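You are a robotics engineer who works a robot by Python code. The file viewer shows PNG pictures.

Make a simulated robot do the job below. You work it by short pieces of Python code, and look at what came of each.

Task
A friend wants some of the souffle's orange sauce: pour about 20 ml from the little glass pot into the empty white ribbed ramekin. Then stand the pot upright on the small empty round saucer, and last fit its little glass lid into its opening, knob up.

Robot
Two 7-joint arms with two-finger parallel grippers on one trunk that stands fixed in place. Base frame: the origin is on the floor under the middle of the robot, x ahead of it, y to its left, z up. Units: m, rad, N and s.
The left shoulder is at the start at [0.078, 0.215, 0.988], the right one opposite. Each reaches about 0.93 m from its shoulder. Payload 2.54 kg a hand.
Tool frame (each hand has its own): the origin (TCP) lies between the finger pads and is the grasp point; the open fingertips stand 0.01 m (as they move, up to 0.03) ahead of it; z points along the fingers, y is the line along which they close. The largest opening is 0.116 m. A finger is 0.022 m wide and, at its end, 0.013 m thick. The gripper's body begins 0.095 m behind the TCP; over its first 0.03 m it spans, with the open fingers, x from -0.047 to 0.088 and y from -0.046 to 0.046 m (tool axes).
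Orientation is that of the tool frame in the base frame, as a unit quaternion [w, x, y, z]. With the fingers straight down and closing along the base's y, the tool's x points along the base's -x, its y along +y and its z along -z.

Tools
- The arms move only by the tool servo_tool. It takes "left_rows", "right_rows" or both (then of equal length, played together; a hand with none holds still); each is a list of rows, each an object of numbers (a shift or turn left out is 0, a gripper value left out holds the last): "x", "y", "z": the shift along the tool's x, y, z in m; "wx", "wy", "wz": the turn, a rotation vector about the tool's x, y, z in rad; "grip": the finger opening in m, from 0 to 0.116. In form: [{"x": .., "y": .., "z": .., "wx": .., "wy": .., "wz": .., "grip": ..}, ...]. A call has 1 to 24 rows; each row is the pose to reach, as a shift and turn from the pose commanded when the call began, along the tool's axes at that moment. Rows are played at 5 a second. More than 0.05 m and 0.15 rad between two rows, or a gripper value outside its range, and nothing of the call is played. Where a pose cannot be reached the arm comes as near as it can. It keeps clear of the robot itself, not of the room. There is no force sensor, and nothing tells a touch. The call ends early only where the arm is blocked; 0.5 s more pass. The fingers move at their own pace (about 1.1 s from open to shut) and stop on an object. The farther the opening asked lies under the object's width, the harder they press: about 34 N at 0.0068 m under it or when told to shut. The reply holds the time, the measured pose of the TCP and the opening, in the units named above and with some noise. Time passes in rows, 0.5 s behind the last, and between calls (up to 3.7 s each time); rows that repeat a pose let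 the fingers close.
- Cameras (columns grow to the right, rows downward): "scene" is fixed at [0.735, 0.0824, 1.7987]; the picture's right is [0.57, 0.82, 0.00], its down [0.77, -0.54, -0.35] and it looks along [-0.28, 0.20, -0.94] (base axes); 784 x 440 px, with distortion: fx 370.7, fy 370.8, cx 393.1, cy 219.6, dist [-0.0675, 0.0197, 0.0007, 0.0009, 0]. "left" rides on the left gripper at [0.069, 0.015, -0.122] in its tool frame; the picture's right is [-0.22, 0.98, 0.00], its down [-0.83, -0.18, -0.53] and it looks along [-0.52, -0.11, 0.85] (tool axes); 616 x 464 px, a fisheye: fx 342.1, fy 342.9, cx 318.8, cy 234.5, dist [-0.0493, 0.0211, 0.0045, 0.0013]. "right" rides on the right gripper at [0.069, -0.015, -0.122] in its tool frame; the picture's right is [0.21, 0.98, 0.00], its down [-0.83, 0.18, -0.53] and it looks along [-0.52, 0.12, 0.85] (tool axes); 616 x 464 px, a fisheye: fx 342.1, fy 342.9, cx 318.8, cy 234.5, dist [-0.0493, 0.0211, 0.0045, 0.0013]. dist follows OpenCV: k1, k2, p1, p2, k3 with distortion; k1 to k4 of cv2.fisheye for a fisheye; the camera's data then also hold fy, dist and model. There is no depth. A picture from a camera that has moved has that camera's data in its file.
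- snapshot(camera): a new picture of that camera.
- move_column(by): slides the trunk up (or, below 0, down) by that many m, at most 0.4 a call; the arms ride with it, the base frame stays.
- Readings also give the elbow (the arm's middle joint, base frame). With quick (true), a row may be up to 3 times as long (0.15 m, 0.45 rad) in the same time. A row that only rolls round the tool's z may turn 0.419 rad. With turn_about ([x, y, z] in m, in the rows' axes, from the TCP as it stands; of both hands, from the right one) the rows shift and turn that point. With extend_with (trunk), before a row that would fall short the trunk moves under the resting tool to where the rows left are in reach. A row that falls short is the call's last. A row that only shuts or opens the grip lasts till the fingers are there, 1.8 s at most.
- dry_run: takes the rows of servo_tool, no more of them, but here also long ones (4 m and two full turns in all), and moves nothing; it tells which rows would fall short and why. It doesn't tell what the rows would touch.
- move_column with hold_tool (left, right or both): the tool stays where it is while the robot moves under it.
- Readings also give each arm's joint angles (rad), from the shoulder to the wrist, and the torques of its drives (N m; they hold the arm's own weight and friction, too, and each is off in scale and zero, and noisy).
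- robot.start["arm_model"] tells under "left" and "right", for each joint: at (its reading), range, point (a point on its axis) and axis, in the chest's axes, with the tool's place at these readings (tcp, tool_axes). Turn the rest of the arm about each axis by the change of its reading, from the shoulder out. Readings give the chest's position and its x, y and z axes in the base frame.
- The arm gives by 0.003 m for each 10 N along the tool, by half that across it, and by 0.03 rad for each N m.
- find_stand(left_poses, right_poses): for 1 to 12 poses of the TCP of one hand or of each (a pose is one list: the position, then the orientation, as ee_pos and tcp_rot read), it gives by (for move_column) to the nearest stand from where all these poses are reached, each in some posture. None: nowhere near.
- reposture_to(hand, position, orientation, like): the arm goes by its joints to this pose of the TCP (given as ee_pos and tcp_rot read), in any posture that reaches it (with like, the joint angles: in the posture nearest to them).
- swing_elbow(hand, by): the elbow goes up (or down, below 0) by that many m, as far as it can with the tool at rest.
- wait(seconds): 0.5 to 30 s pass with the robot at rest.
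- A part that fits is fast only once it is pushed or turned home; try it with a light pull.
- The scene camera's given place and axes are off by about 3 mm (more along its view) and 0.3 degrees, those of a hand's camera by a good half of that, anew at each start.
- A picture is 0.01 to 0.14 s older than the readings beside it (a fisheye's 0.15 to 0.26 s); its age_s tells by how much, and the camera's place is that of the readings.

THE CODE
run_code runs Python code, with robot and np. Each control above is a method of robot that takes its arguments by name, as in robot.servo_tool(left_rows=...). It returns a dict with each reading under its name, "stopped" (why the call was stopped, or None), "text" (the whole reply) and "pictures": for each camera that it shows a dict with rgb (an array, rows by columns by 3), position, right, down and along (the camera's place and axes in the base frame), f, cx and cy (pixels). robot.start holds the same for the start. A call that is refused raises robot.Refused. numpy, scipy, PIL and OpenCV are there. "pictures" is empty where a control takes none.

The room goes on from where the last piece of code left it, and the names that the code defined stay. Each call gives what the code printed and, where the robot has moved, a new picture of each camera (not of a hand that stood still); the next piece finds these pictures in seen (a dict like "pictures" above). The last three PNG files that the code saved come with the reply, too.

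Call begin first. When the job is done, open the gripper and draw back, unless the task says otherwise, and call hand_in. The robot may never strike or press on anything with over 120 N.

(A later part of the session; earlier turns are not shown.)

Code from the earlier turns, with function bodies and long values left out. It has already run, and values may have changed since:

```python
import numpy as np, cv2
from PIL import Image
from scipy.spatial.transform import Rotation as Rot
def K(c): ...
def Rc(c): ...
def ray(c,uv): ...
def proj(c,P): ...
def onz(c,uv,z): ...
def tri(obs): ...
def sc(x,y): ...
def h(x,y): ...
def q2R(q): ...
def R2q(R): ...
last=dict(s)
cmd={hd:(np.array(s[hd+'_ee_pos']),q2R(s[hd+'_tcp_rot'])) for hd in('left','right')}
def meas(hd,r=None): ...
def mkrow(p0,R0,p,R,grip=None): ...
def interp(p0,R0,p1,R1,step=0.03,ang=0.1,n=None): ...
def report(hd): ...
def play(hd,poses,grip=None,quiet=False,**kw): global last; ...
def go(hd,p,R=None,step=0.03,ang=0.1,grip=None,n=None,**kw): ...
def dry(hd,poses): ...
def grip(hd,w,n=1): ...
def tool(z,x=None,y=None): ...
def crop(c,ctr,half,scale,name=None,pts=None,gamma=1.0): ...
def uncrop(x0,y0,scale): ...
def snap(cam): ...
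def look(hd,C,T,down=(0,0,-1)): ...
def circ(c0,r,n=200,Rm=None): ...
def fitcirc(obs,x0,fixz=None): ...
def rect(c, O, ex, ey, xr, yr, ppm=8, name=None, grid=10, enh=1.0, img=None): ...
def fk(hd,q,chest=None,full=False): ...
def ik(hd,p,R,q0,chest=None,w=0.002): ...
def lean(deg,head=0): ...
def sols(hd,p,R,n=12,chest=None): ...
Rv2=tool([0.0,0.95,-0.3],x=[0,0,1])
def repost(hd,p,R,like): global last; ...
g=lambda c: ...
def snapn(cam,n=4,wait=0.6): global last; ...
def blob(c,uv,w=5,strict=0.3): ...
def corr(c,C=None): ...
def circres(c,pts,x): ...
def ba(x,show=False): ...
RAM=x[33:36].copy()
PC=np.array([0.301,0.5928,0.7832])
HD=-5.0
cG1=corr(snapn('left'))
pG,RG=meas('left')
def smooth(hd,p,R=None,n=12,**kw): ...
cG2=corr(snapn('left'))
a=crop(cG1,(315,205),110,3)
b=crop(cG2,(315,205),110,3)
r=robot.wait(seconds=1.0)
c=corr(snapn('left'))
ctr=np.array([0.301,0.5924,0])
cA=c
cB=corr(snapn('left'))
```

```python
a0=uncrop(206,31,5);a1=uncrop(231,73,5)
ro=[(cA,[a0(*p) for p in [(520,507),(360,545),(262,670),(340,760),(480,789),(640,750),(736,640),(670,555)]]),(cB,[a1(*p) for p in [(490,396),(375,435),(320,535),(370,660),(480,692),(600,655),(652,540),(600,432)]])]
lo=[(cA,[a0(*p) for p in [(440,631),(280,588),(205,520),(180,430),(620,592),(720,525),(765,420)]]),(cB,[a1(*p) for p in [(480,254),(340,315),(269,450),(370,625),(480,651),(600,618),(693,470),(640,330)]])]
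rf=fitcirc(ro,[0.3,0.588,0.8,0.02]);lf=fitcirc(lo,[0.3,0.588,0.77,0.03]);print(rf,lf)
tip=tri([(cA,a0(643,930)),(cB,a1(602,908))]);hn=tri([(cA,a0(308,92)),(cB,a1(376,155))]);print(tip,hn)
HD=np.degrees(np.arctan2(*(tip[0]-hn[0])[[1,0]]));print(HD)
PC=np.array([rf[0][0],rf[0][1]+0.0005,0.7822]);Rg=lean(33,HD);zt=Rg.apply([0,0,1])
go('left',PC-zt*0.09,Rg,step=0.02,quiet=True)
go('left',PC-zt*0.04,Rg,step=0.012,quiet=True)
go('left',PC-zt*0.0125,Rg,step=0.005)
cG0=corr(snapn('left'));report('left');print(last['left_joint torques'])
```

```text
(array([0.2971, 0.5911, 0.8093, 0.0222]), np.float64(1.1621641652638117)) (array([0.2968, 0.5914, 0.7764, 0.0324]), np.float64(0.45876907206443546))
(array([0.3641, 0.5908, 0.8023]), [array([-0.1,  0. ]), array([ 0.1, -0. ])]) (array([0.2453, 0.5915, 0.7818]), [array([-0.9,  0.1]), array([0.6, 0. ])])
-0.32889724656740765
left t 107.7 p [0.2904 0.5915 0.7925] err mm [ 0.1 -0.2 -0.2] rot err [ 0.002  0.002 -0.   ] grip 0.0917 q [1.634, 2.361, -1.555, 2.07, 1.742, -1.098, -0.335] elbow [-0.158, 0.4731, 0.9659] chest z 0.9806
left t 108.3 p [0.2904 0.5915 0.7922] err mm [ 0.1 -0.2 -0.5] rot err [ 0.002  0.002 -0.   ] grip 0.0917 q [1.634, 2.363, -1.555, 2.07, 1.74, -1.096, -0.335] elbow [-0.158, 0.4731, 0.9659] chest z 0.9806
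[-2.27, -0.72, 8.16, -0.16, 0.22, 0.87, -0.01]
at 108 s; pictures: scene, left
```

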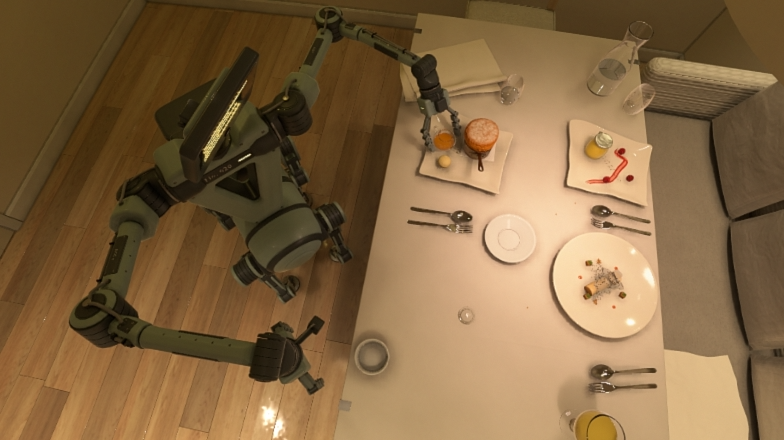

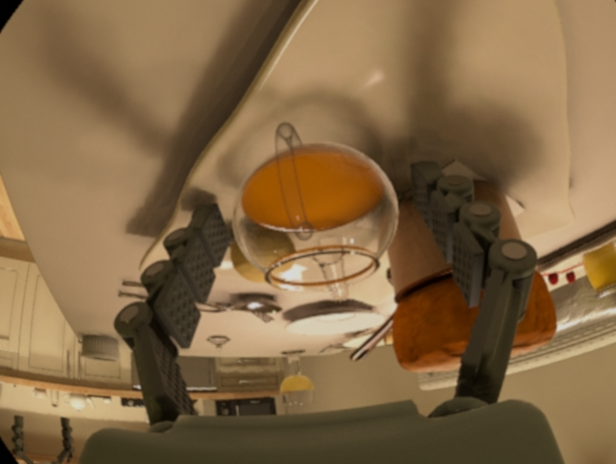

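```python
grip('left',0.079);grip('left',0.060,4)
cG1=corr(snapn('left'));report('left');pG,RG=meas('left');print(last['left_joint torques'])
go('left',cmd['left'][0]+[0,0,0.006],n=2)
cs=[]
for i in range(5):
    cs.append(corr(snapn('left',2,0.8)));print(last['time_s'],last['left_gripper_width'],last['left_ee_pos'],last['left_joint torques'])
ims=[crop(c,(315,210),100,2) for c in [cG1]+cs]
Image.fromarray(np.vstack([np.hstack(ims[:3]),np.hstack(ims[3:])])).save('a.png')
```

```text
left t 109.0 p [0.2903 0.5915 0.7922] err mm [-0.  -0.2 -0.5] rot err [ 0.002  0.002 -0.   ] grip 0.079 q [1.634, 2.363, -1.555, 2.07, 1.74, -1.096, -0.335] elbow [-0.1572, 0.4736, 0.9628] chest z 0.9806
left t 110.6 p [0.2903 0.5915 0.7924] err mm [-0.  -0.2 -0.3] rot err [ 0.002  0.002 -0.   ] grip 0.0721 q [1.634, 2.363, -1.555, 2.07, 1.742, -1.096, -0.335] elbow [-0.1587, 0.4779, 0.9632] chest z 0.9806
left t 111.2 p [0.2903 0.5915 0.7924] err mm [-0.  -0.2 -0.3] rot err [ 0.002  0.002 -0.   ] grip 0.0721 q [1.634, 2.363, -1.555, 2.07, 1.742, -1.096, -0.335] elbow [-0.1587, 0.4779, 0.9632] chest z 0.9806
[-2.77, -1.37, 7.9, 0.0, 0.19, 0.82, -0.01]
left t 111.9 p [0.2906 0.5909 0.7981] err mm [ 0.3 -0.8 -0.6] rot err [ 0.002  0.002 -0.   ] grip 0.0721 q [1.63, 2.361, -1.536, 2.07, 1.749, -1.11, -0.332] elbow [-0.1552, 0.476, 0.9664] chest z 0.9806
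112.7 0.0721 [0.2907, 0.591, 0.798] [-2.34, -1.1, 9.12, -0.11, 0.22, 1.04, -0.04]
113.5 0.0721 [0.2907, 0.591, 0.7979] [-2.51, -1.38, 8.73, -0.43, 0.25, 1.01, -0.03]
114.3 0.0721 [0.2907, 0.591, 0.7979] [-2.24, -1.26, 8.87, -0.07, 0.23, 0.99, -0.05]
115.1 0.0721 [0.2907, 0.591, 0.7979] [-2.07, -1.36, 8.57, -0.45, 0.2, 1.02, 0.02]
115.9 0.0721 [0.2907, 0.591, 0.7979] [-1.83, -1.21, 8.79, -0.17, 0.24, 0.99, -0.03]
crop origin 215 110 scale 2
crop origin 215 110 scale 2
crop origin 215 110 scale 2
crop origin 215 110 scale 2
crop origin 215 110 scale 2
crop origin 215 110 scale 2
at 116 s; pictures: scene, left, a.png
```

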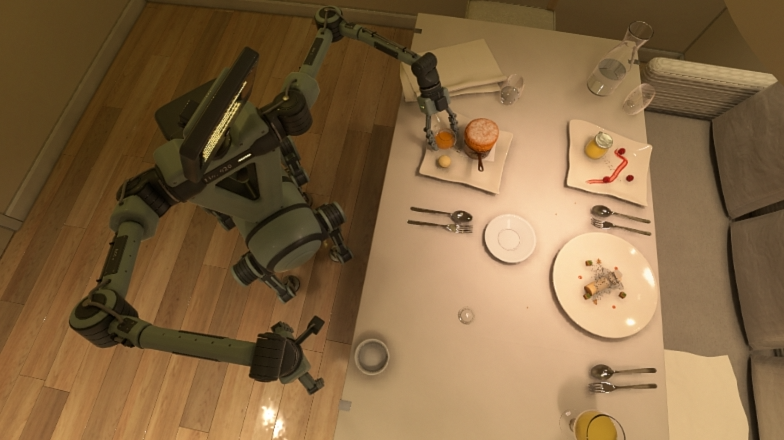

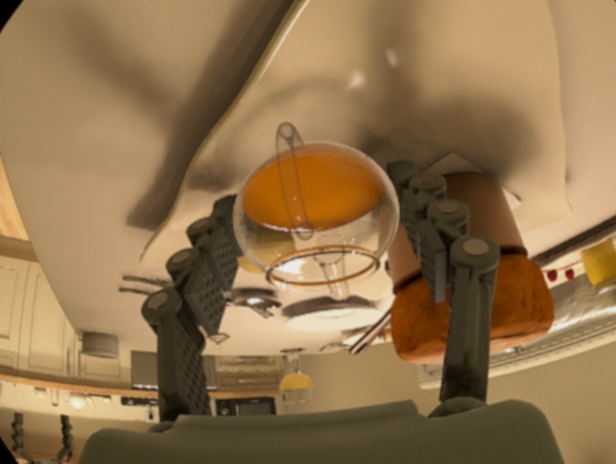

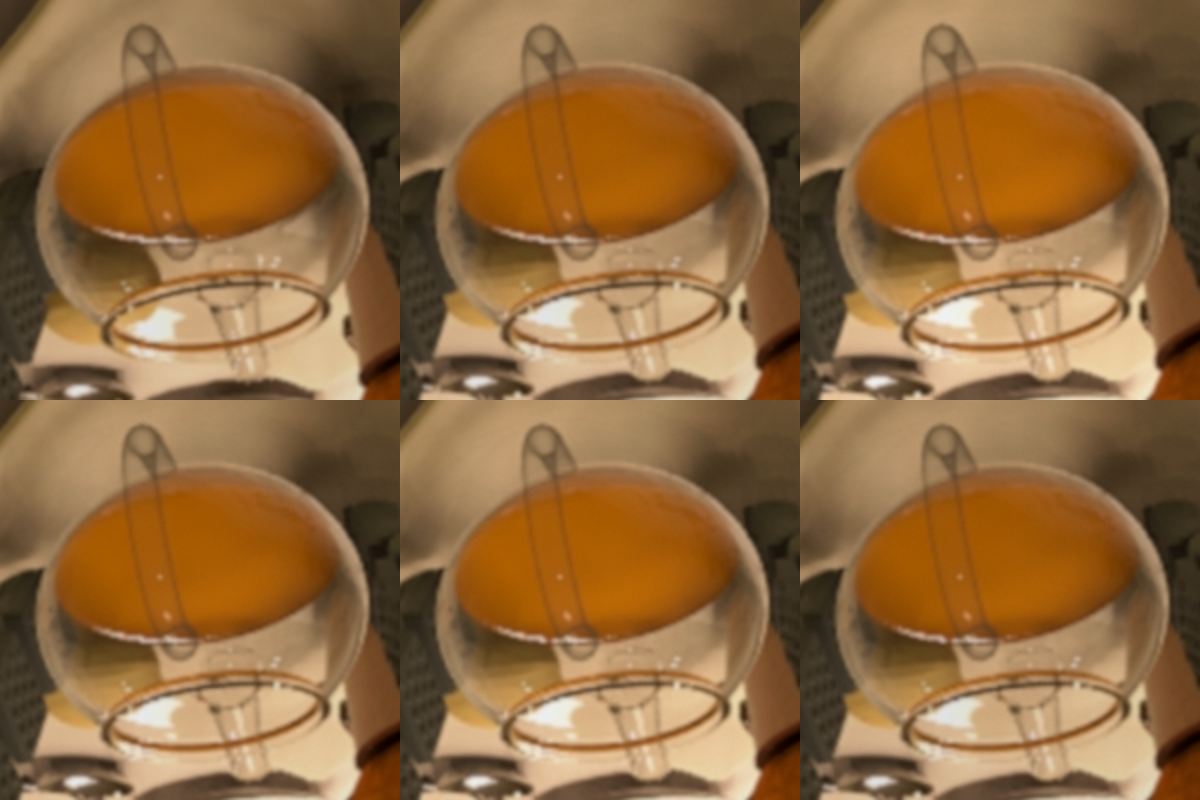

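```python
ref=cs[-1]
def hp(c):
    g=np.log(c['rgb'].astype(np.float32).mean(2)+10);return cv2.GaussianBlur(g,(0,0),0.8)-cv2.GaussianBlur(g,(0,0),2.5)
def inhand(c,refc=None,boxes=((272,120,304,150),(262,244,384,290))):
    a=hp(refc or ref);b=hp(c);out=[]
    for x0,y0,x1,y1 in boxes:
        m=cv2.matchTemplate(b[y0-15:y1+15,x0-15:x1+15],a[y0:y1,x0:x1],cv2.TM_CCOEFF_NORMED);j,i=np.unravel_index(m.argmax(),m.shape)
        sx=sy=0
        if 0<i<30 and 0<j<30:
            sx=0.5*(m[j,i-1]-m[j,i+1])/(m[j,i-1]-2*m[j,i]+m[j,i+1]);sy=0.5*(m[j-1,i]-m[j+1,i])/(m[j-1,i]-2*m[j,i]+m[j+1,i])
        out.append((round(float(i-15+sx),1),round(float(j-15+sy),1),round(float(m.max()),2)))
    return out
for dz in (0.008,0.012,0.015,0.02):
    smooth('left',cmd['left'][0]+[0,0,dz],n=4,quiet=True)
    c=snapn('left',1);ih=inhand(c);print(last['time_s'],last['left_gripper_width'],last['left_ee_pos'],ih)
    if abs(ih[0][1])>2 or abs(last['left_gripper_width']-0.0721)>0.0006: break
```

```text
117.6 0.0721 [0.2915, 0.5917, 0.806] [(0.0, -0.0, 1.0), (-0.0, -0.0, 0.84)]
119.3 0.0721 [0.2899, 0.5923, 0.8185] [(0.0, 0.1, 0.97), (0.1, 0.0, 0.77)]
121.2 0.0721 [0.2883, 0.5915, 0.8324] [(-0.0, -0.0, 0.99), (-0.1, 0.1, 0.63)]
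122.8 0.0721 [0.2904, 0.5924, 0.8539] [(-0.0, -0.1, 0.92), (-0.1, 0.2, 0.63)]
at 123 s; pictures: scene, left
```

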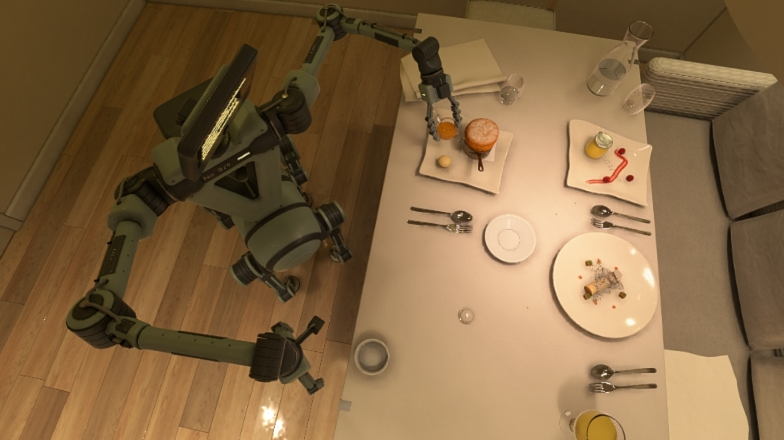

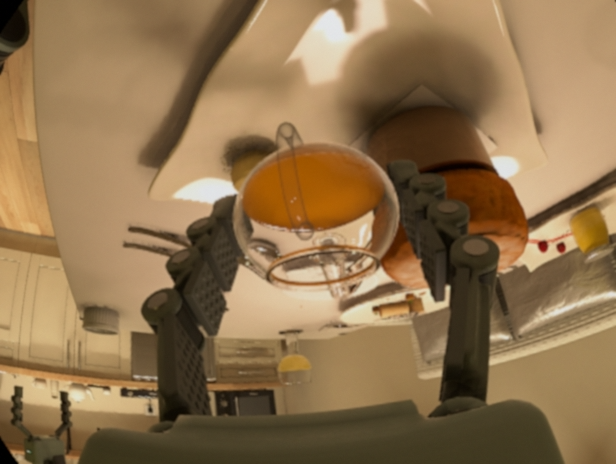

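```python
Rpot0=Rot.from_euler('z',HD,degrees=True)
potT=(RG.inv().apply(PC-pG),RG.inv()*Rpot0);print(potT[0])
def potR(h,tilt=0): return Rot.from_euler('ZY',[h,tilt],degrees=True)
def tool4pot(C,h,tilt=0):
    R=potR(h,tilt)*potT[1].inv();return np.array(C,float)-R.apply(potT[0]),R
def potnow():
    p,R=meas('left');return p+R.apply(potT[0]),R*potT[1]
way=[tool4pot([0.32,0.53,0.843],-3),tool4pot([0.43,0.42,0.84],-10),tool4pot([0.52,0.28,0.83],-18),tool4pot([0.59,0.15,0.83],-25)]
dry('left',way+[tool4pot([0.64,0.066,0.835],-25),tool4pot([0.64,0.066,0.835],-25,40)])
for (p,R),n in zip(way[:3],(8,14,16)):
    smooth('left',p,R,n=n)
    c=snapn('left',1);ih=inhand(c);print(ih)
    if abs(ih[0][1])>2 or abs(last['left_gripper_width']-0.0721)>0.0006: break
```

```text
[-0.0002  0.0002  0.0123]
every row is in reach
left t 124.9 p [0.3142 0.5299 0.8538] err mm [ 1.  -0.3  0.6] rot err [-0.002 -0.004  0.002] grip 0.0721 q [1.632, 2.313, -1.379, 2.211, 1.765, -1.211, -0.148] elbow [-0.1419, 0.4842, 0.9772] chest z 0.9857
[(-0.1, -0.4, 0.83), (-0.1, 0.1, 0.85)]
left t 128.5 p [0.4234 0.4207 0.8498] err mm [ 0.2 -0.3 -0.4] rot err [-0.     0.004  0.002] grip 0.0721 q [1.545, 1.911, -1.335, 2.286, 1.593, -1.166, 0.23] elbow [-0.0206, 0.5531, 0.9947] chest z 0.9862
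[(-0.0, 0.4, 0.69), (0.0, 0.1, 0.87)]
left t 132.8 p [0.5138 0.2813 0.8396] err mm [ 0.4 -0.6 -0.6] rot err [-0.     0.001 -0.002] grip 0.0721 q [1.466, 1.414, -1.302, 2.246, 1.37, -1.215, 0.555] elbow [0.1526, 0.5595, 0.9886] chest z 0.9909
[(-0.0, -0.0, 0.99), (-0.0, -0.0, 0.9)]
at 133 s; pictures: scene, left
```

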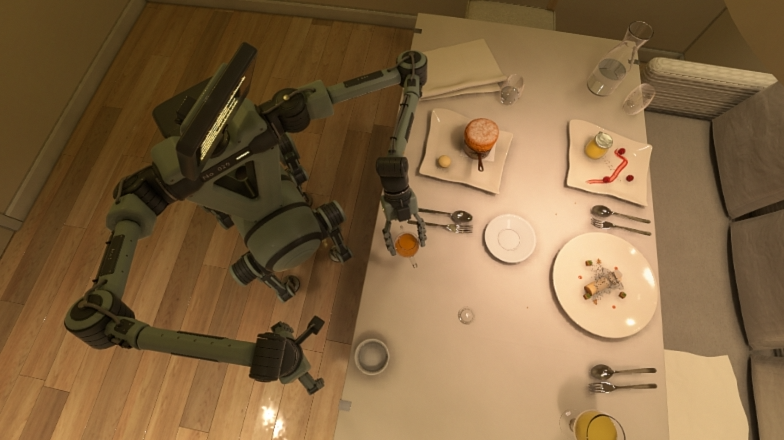

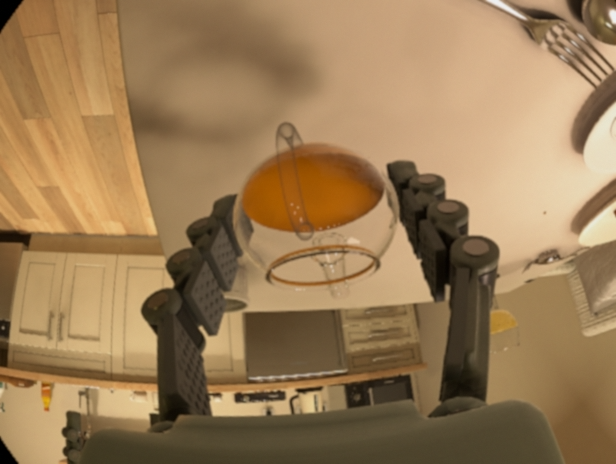

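```python
H=-25;fwH=np.array([np.cos(np.radians(H)),np.sin(np.radians(H)),0]);nH=np.array([fwH[1],-fwH[0],0]);UP=np.array([0,0,1.])
CS=np.array([0.62,0.17,0.865])
Rst=tool(-nH*np.cos(np.radians(10))+UP*np.sin(np.radians(10)),x=UP)
camS=CS+0.215*nH-UP*0.008+fwH*0.008
pst=camS-Rst.apply([0.069,-0.015,-0.122]);print(pst,camS)
Rmid=tool(-nH*0.8-UP*0.6,x=UP)
pm=np.array([0.58,0.0,0.90])
dry('right',[(pm,Rmid),(pst+0.05*nH+0.04*UP,Rst),(pst,Rst)])
sols('right',pst,Rst,8)
```

```text
[0.6058 0.0852 0.8102] [ 0.5364 -0.0282  0.857 ]
every row is in reach
   [ 1.26  0.63 -1.79  1.68 -1.87 -0.54 -0.01] elbow [ 0.359 -0.403  0.896]
   [ 0.94  0.63 -1.36  1.68  0.71  0.31 -2.8 ] elbow [ 0.32  -0.404  0.82 ]
   [ 0.8   0.59 -1.17  1.68  0.21  0.26 -2.39] elbow [ 0.3   -0.394  0.786]
   [ 1.29  0.62 -1.84  1.68 -1.84 -0.57 -0.03] elbow [ 0.363 -0.402  0.905]
   [ 0.29  0.01 -0.26  1.68  1.55 -0.85  1.93] elbow [ 0.197 -0.211  0.661]
at 133 s; pictures: scene
```

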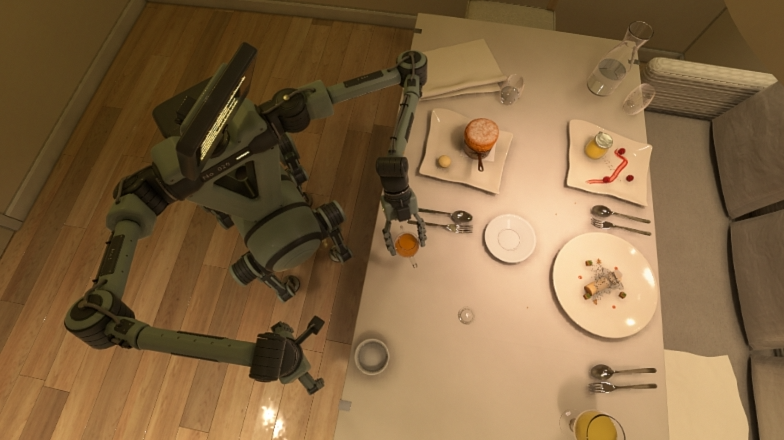

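```python
CS=np.array([0.56,0.225,0.878])
camS=CS+0.215*nH-UP*0.008+fwH*0.008
pst=camS-Rst.apply([0.069,-0.015,-0.122]);print(pst,camS)
pm=np.array([0.53,0.03,0.92])
r=dry('right',[(pm,Rmid),(pst+0.06*nH+0.03*UP,Rst),(pst,Rst)])
assert 'every row' in r['text']
smooth('left',*tool4pot(CS,H),n=10)
go('right',pm,Rmid,quiet=True);go('right',pst+0.06*nH+0.03*UP,Rst)
```

```text
[0.5458 0.1402 0.8232] [0.4764 0.0268 0.87  ]
every row is in reach
left t 135.7 p [0.5538 0.227  0.8887] err mm [ 0.1 -0.7  0.5] rot err [ 0.002 -0.002  0.002] grip 0.0721 q [1.59, 1.189, -1.293, 2.1, 1.454, -1.316, 0.499] elbow [0.2266, 0.5326, 0.9976] chest z 0.9895
right t 140.6 p [0.5198 0.0868 0.8529] err mm [-0.7  1.  -0.3] rot err [ 0.002  0.001 -0.001] grip 0.1159 q [0.677, 0.682, -1.07, 2.035, -2.707, -0.024, 0.487] elbow [0.263, -0.4231, 0.7722] chest z 0.9865
at 141 s; pictures: scene, right, left
```

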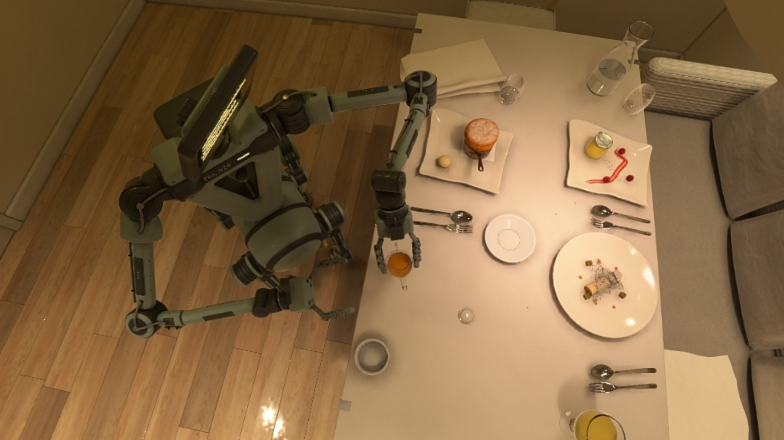

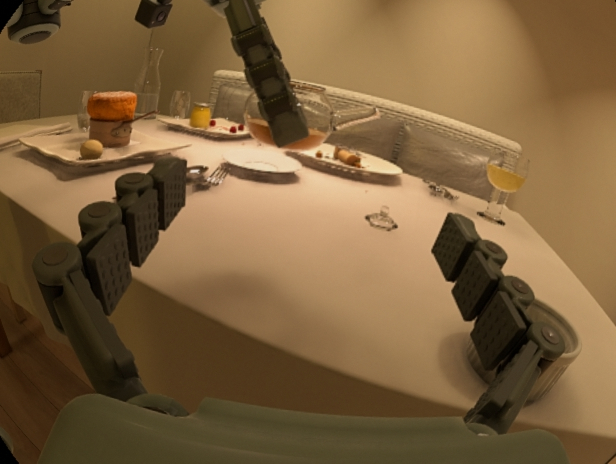

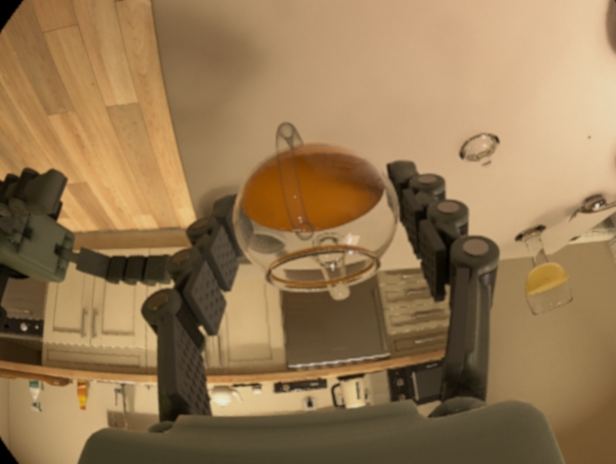

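```python
go('right',pst,Rst,step=0.015)
M0=corr(snapn('right',6));C,Rp=potnow();print(C,Rp.as_euler('ZYX',degrees=True));M0pot=(C,Rp)
rect(M0,C,fwH,UP,(-62,82),(-35,45),9,'a.png',enh=1.5);
```

```text
right t 142.0 p [0.5461 0.1403 0.8211] err mm [ 0.3  0.1 -2.1] rot err [0.002 0.003 0.004] grip 0.1159 q [0.705, 0.504, -1.133, 1.848, -2.517, -0.051, 0.227] elbow [0.2915, -0.371, 0.7498] chest z 0.9863
[0.5601 0.2244 0.8784] [-24.7544  -0.15     0.1371]
at 143 s; pictures: scene, right, a.png
```

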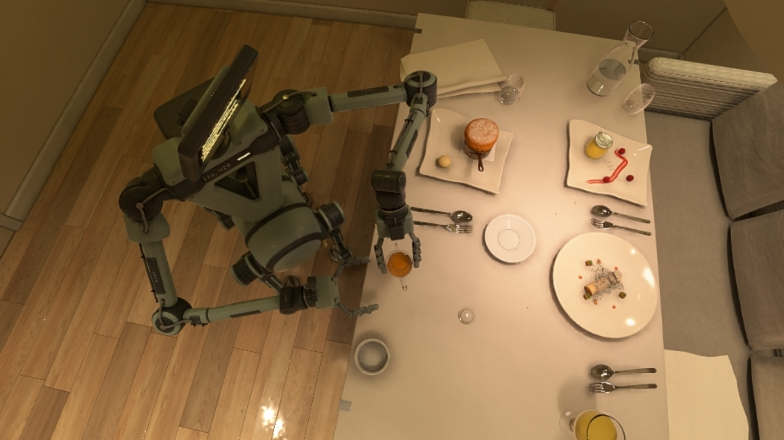

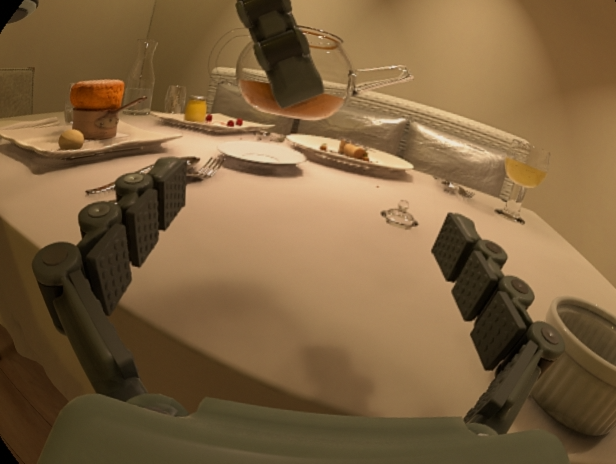

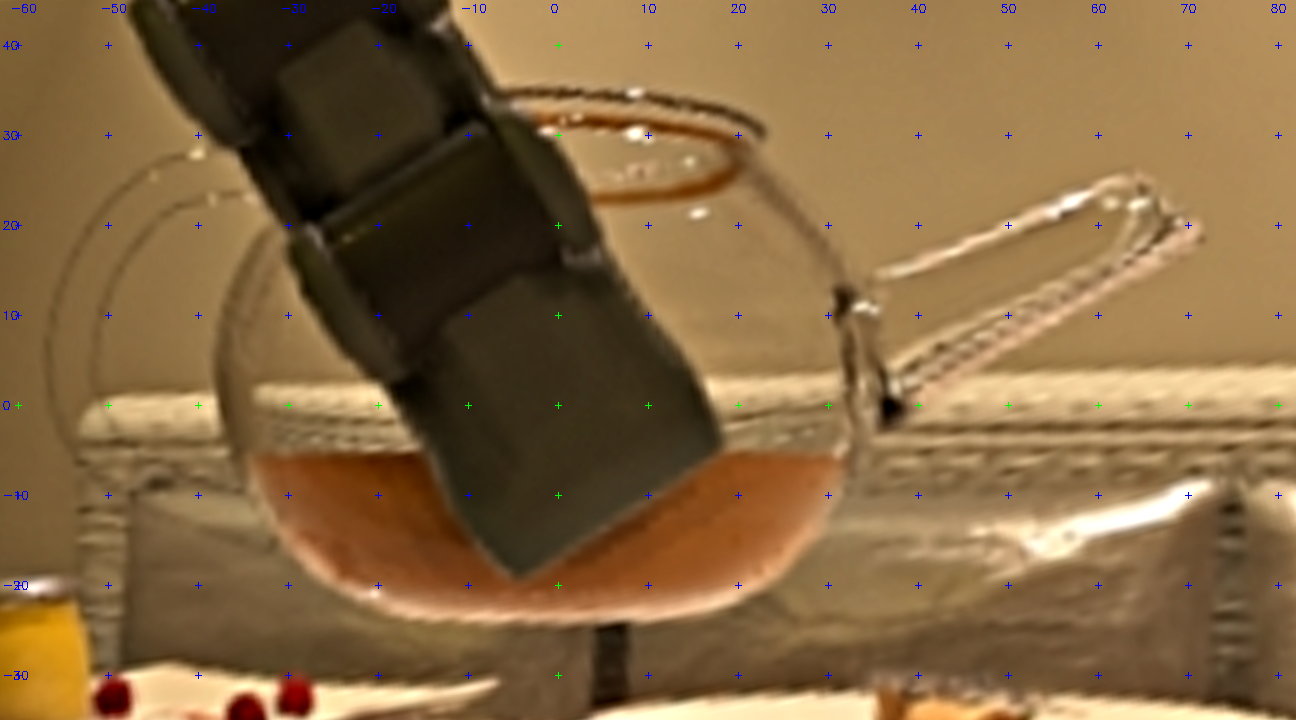

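```python
pw=np.array([0.70,-0.04,0.84])
r=dry('right',[(pst+0.06*nH+0.03*UP,Rst),(pm,Rmid),([0.66,-0.06,0.90],Rv2),(pw,Rv2)])
assert 'every row' in r['text']
go('right',pst+0.06*nH+0.03*UP,Rst,quiet=True);go('right',pm,Rmid,quiet=True);go('right',[0.66,-0.06,0.90],Rv2,quiet=True);go('right',pw,Rv2,step=0.015)
CP=RAM-0.075*fwH;CP[2]=0.829;print(CP)
smooth('left',*tool4pot(CP-0.04*fwH+0.02*UP,H),n=14)
c=snapn('left',1);print(inhand(c))
```

```text
every row is in reach
right t 148.9 p [ 0.6995 -0.039   0.8391] err mm [-0.5  1.  -0.9] rot err [ 0.003  0.    -0.   ] grip 0.1159 q [1.178, 0.48, -0.951, 0.972, -0.892, 1.286, -1.333] elbow [0.3759, -0.3617, 0.8733] chest z 0.9863
[0.6337 0.0693 0.829 ]
left t 151.9 p [0.59   0.0894 0.859 ] err mm [-1.2  0.5 -0.2] rot err [ 0.003 -0.001  0.005] grip 0.0721 q [1.567, 0.782, -1.36, 1.991, 1.25, -1.356, 0.789] elbow [0.3368, 0.4482, 0.9903] chest z 0.9863
[(0.0, 0.3, 0.89), (-0.0, 0.1, 0.54)]
at 152 s; pictures: scene, right, left
```

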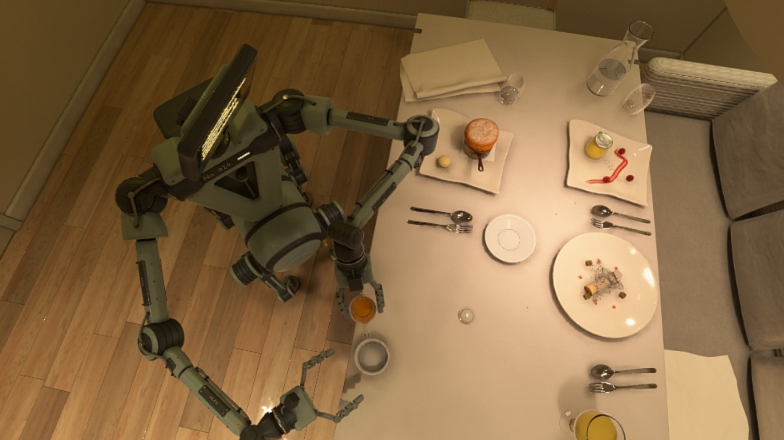

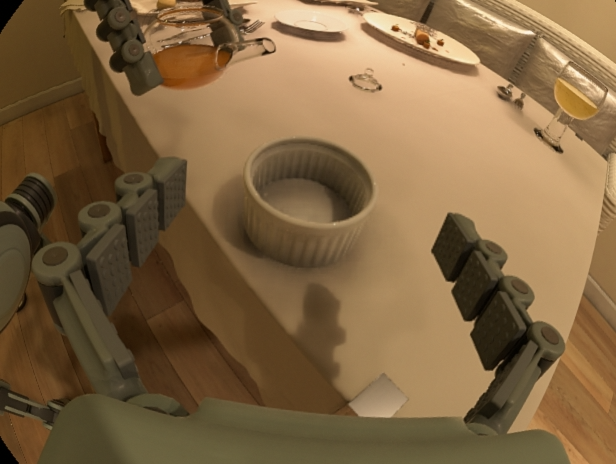

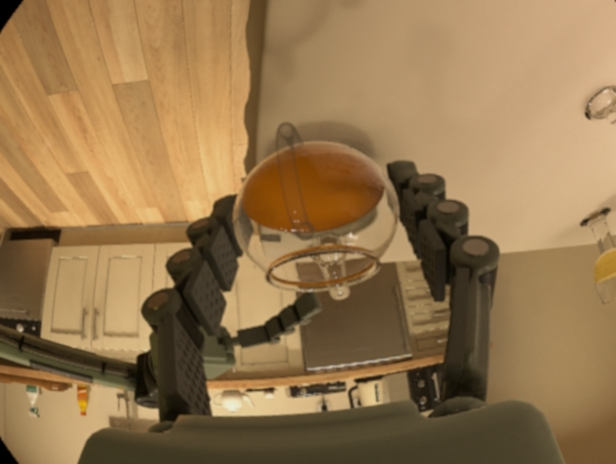

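```python
E0=corr(snapn('right',6))
smooth('left',*tool4pot(CP+0.004*UP,H,0),n=8,quiet=True)
smooth('left',*tool4pot(CP,H,12),n=8)
E1=corr(snapn('right',6));S2=corr(snapn('scene',6,0))
def tipnow():
    C,Rp=potnow();return C+Rp.apply([0.069,0,0.0195])
print(tipnow(),RAM,potnow()[1].as_euler('ZYX',degrees=True))
T=tipnow();line=np.array([[T[0],T[1],z] for z in np.linspace(0.76,T[2],12)])
crop(E1,(280,170),130,4,'a.png',pts=[(line,(0,0,255)),(circ([RAM[0],RAM[1],0.7595],0.038,60),(0,255,0))])
crop(S2,RAM,50,10,'b.png',pts=[(line,(0,0,255))]);
```

```text
left t 156.8 p [0.6301 0.0702 0.8391] err mm [ 0.6 -0.8 -1.3] rot err [ 0.001 -0.002 -0.001] grip 0.0721 q [1.59, 0.586, -1.396, 1.669, 1.386, -1.463, 0.639] elbow [0.3792, 0.3916, 0.9965] chest z 0.9878
[0.6991 0.0384 0.8327] [0.7017 0.0376 0.7952] [-25.0594  11.9147   0.0916]
crop origin 150 40 scale 4
crop origin 322 306 scale 10
at 157 s; pictures: scene, left, a.png, b.png
```

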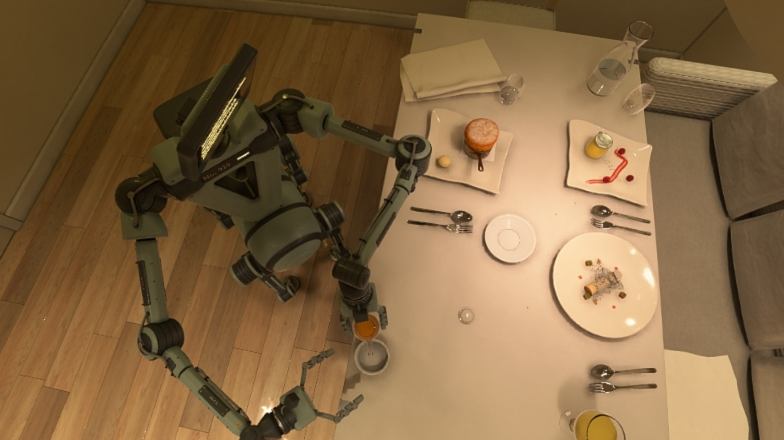

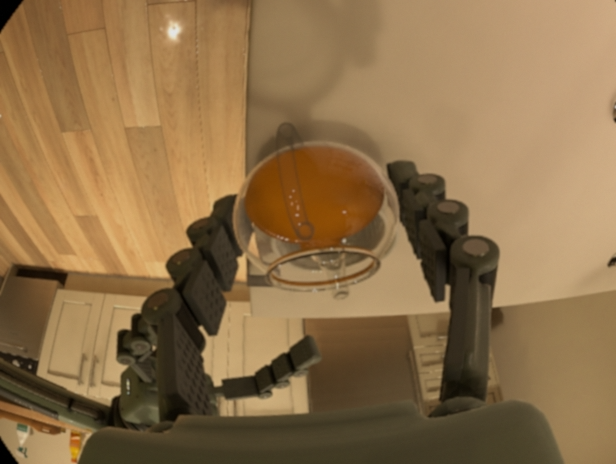

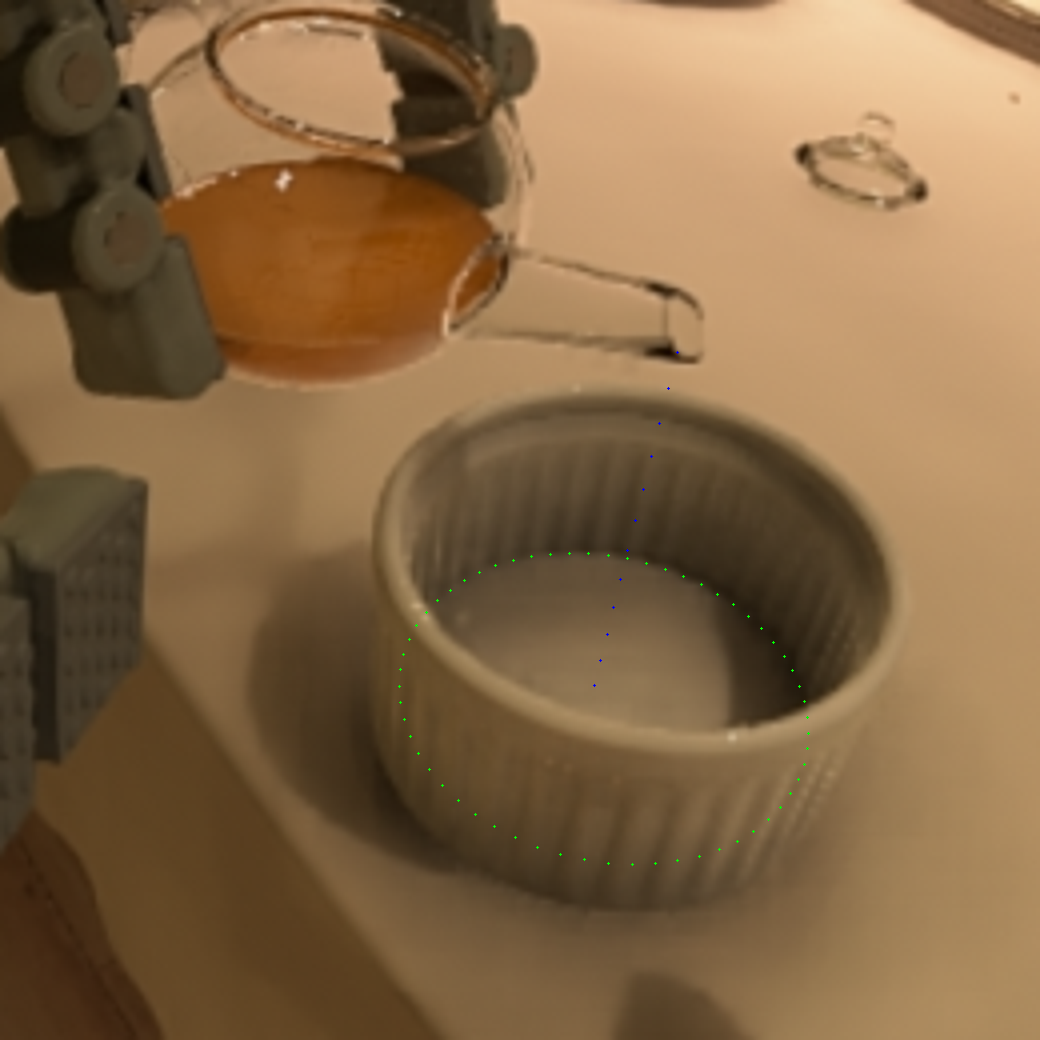

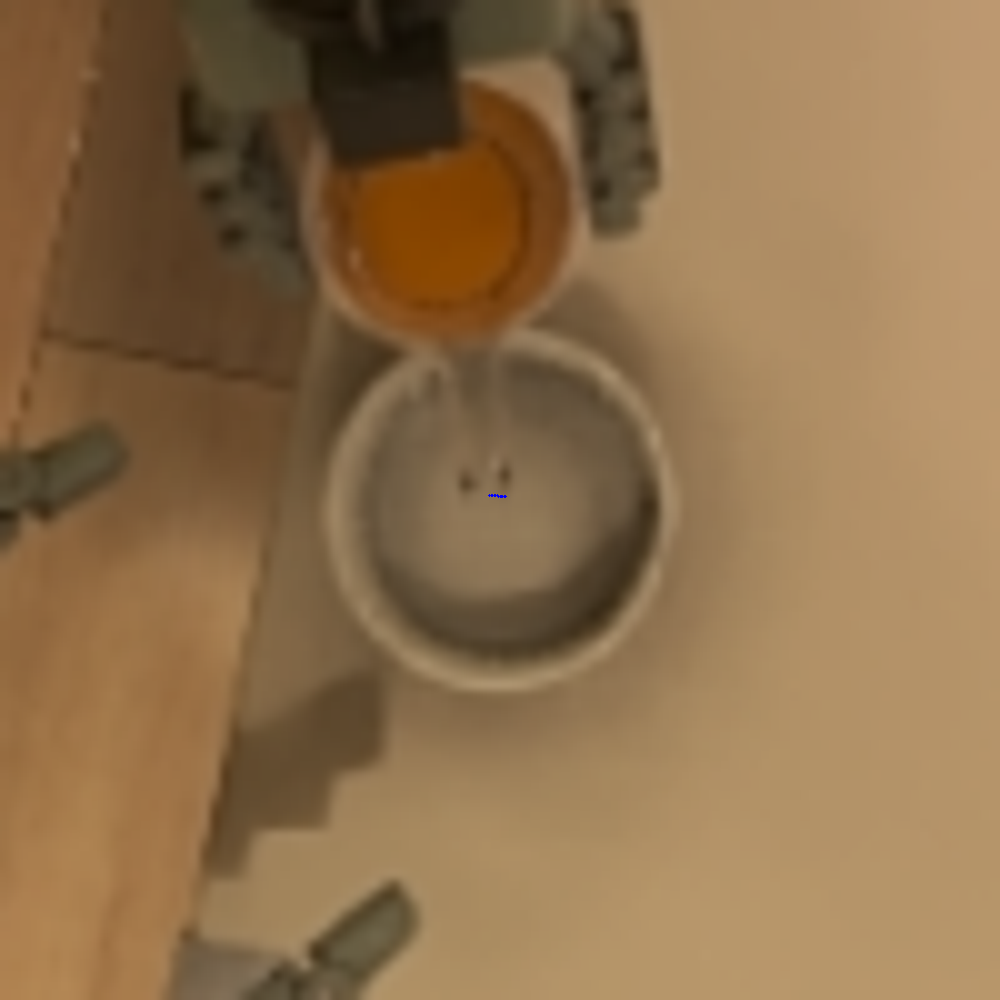

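```python
CP=RAM-0.069*fwH;CP[2]=0.832
def sat(c):
    f=c['rgb'].astype(np.float32);return (f[...,0]-f[...,2])/(f[...,0]+f[...,2]+8)
mask=np.zeros((464,616),np.uint8)
cv2.fillPoly(mask,[np.round(proj(E1,circ(RAM,0.039,40))).astype(np.int32)],1)
def orange(c): return int(((cv2.GaussianBlur(sat(c)-sat(E1),(0,0),0.8)>0.12)&(mask>0)).sum())
def tiltto(th,n=2,**kw):
    p,R=tool4pot(CP,H,th);return go('left',p,R,n=n,quiet=True,**kw)
def tiltnow(): return potnow()[1].as_euler('ZYX',degrees=True)[1]
tiltto(12,4)
log=[]
for th in np.arange(13,24.1,1.0):
    tiltto(th);c=corr(snapn('right',2,0.8));o=orange(c);log.append((th,tiltnow(),last['time_s'],c))
    print(th,round(tiltnow(),2),last['time_s'],o,last['left_gripper_width'])
    if o>15: break
crop(c,(280,170),130,4,'a.png');
```

```text
13.0 12.89 159.9 0 0.0721
14.0 13.81 161.4 0 0.0721
15.0 14.76 163.1 0 0.0721
16.0 15.63 164.5 0 0.0721
17.0 17.02 166.0 0 0.0721
18.0 17.99 167.5 0 0.0721
19.0 18.95 169.0 0 0.0721
20.0 19.82 170.3 0 0.0721
21.0 21.02 172.0 0 0.0721
22.0 21.88 173.4 1 0.0721
23.0 22.71 174.9 8 0.0721
24.0 23.84 176.3 6 0.0721
crop origin 150 40 scale 4
at 176 s; pictures: scene, left, a.png
```

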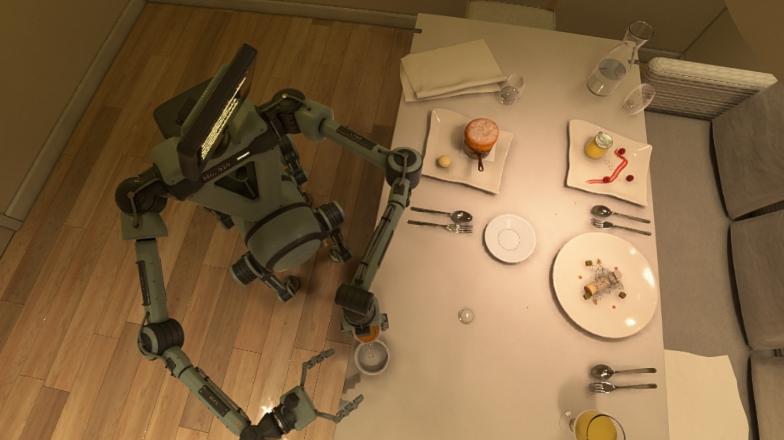

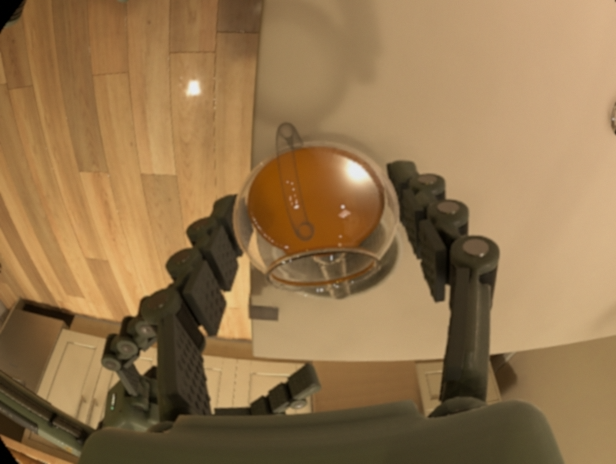

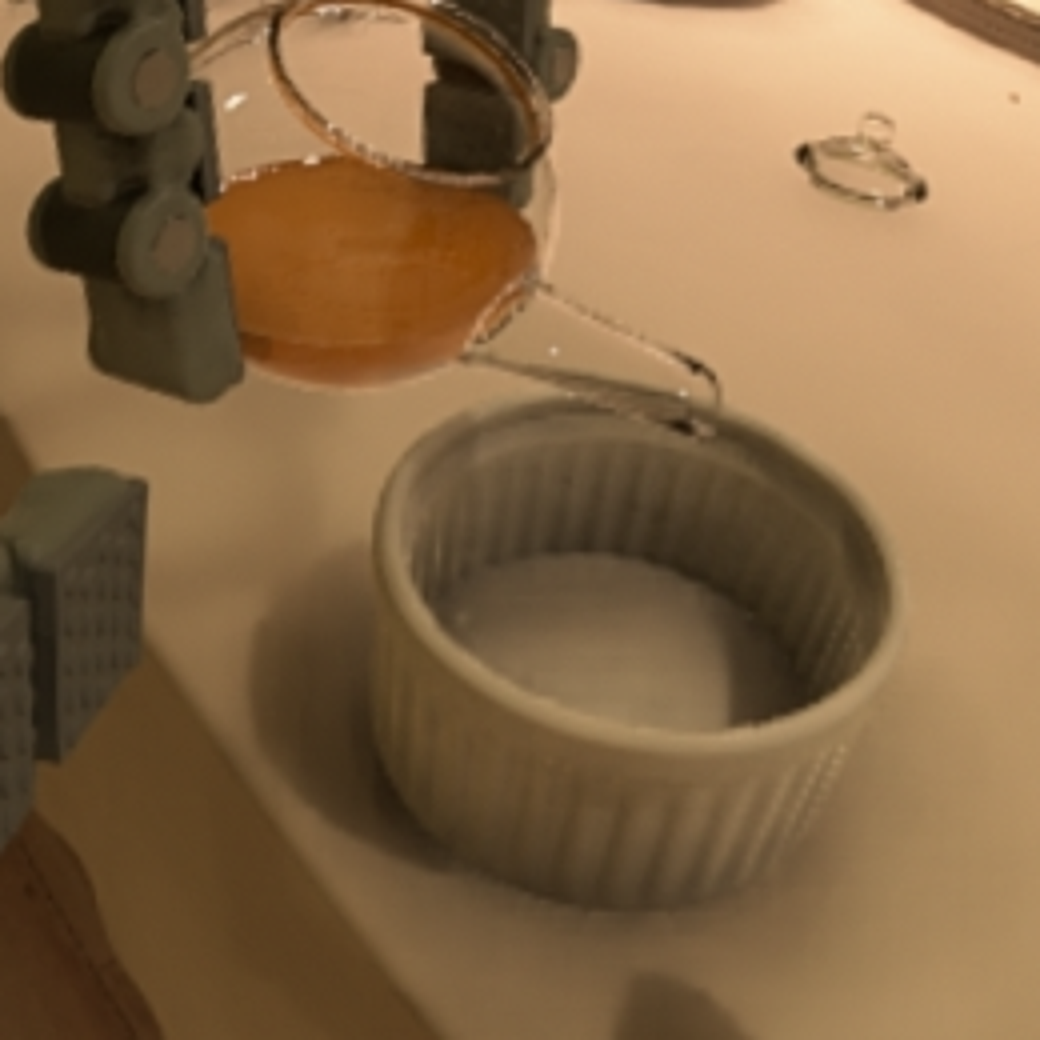

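```python
E1=c
for th in np.arange(24.7,31.1,0.7):
    tiltto(th);c=corr(snapn('right',2,0.8));o=orange(c);log.append((th,tiltnow(),last['time_s'],c))
    print(round(th,1),round(tiltnow(),2),last['time_s'],o,last['left_gripper_width'])
    if o>25: break
crop(c,(280,170),130,4,'a.png');
```

```text
24.7 24.81 177.7 5 0.0721
25.4 25.28 179.3 8 0.0721
26.1 26.14 180.8 9 0.0721
26.8 26.63 182.2 10 0.0721
27.5 27.37 184.0 158 0.0721
crop origin 150 40 scale 4
at 184 s; pictures: scene, left, a.png
```

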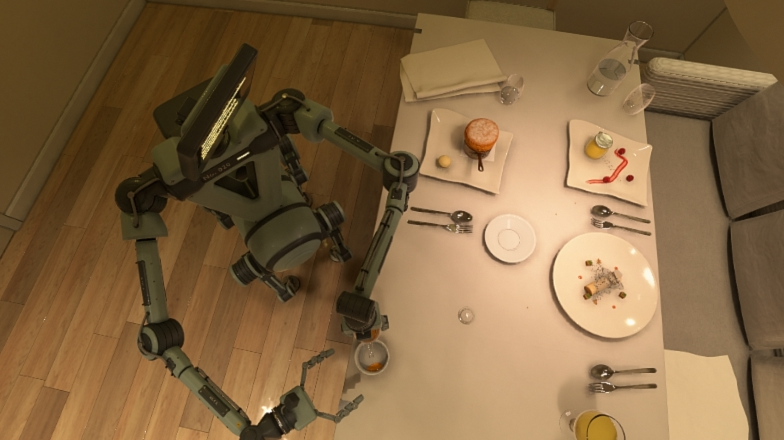

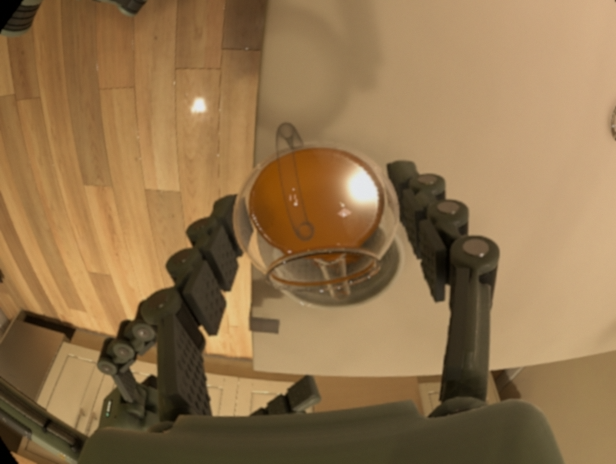

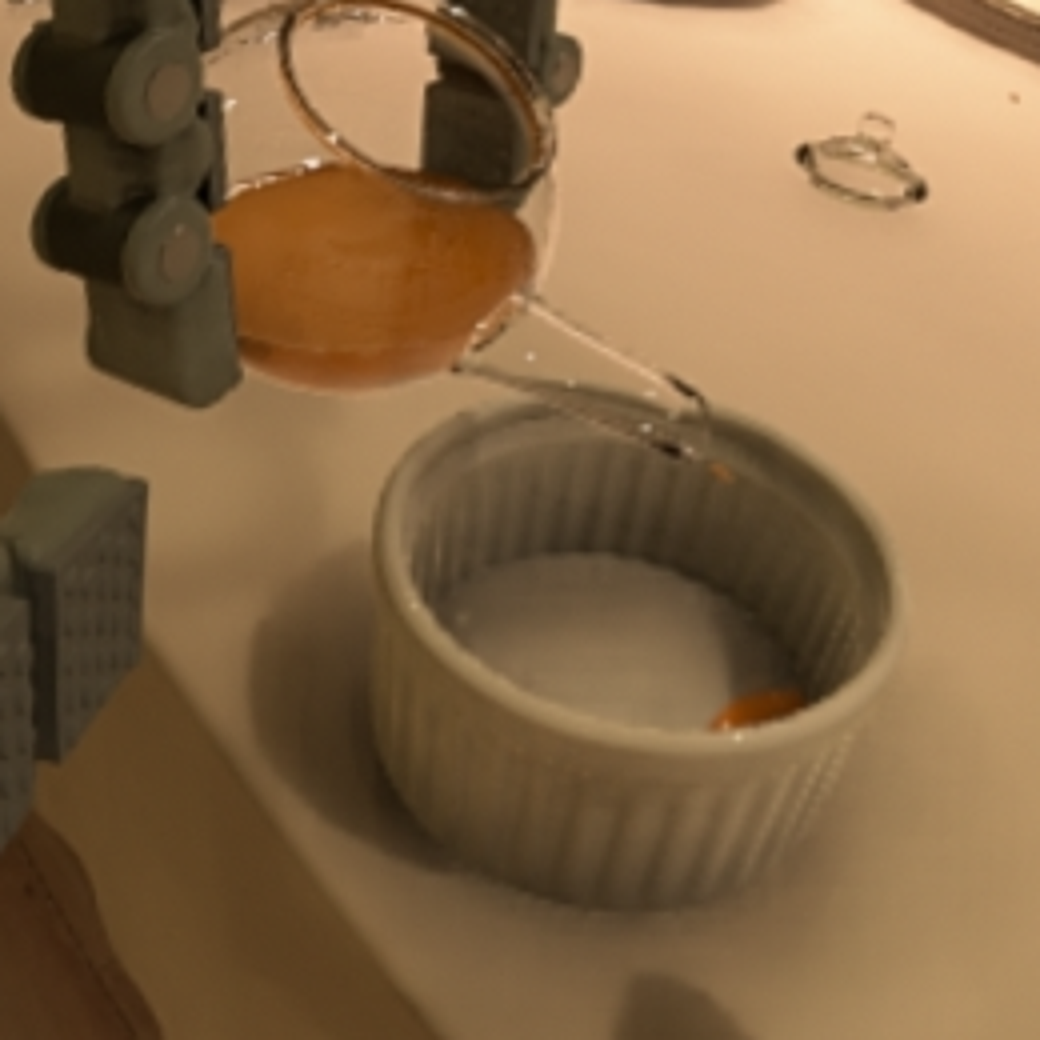

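```python
CP=RAM-0.085*fwH;CP[2]=0.831
smooth('left',*tool4pot(CP,H,27.3),n=6)
c=corr(snapn('right',3,1.0));print(tiltnow(),last['time_s'],orange(c))
crop(c,(280,170),130,4,'a.png');crop(corr(snapn('scene',4,0)),RAM,50,10,'b.png');
```

```text
left t 186.2 p [0.6236 0.0731 0.8429] err mm [ 0.3 -0.8 -0.3] rot err [ 0.     0.001 -0.001] grip 0.0721 q [1.648, 0.45, -1.426, 1.421, 1.566, -1.677, 0.534] elbow [0.4028, 0.3504, 1.0123] chest z 0.9863
27.374091392971646 187.3 437
crop origin 150 40 scale 4
crop origin 322 306 scale 10
at 187 s; pictures: scene, left, a.png, b.png
```

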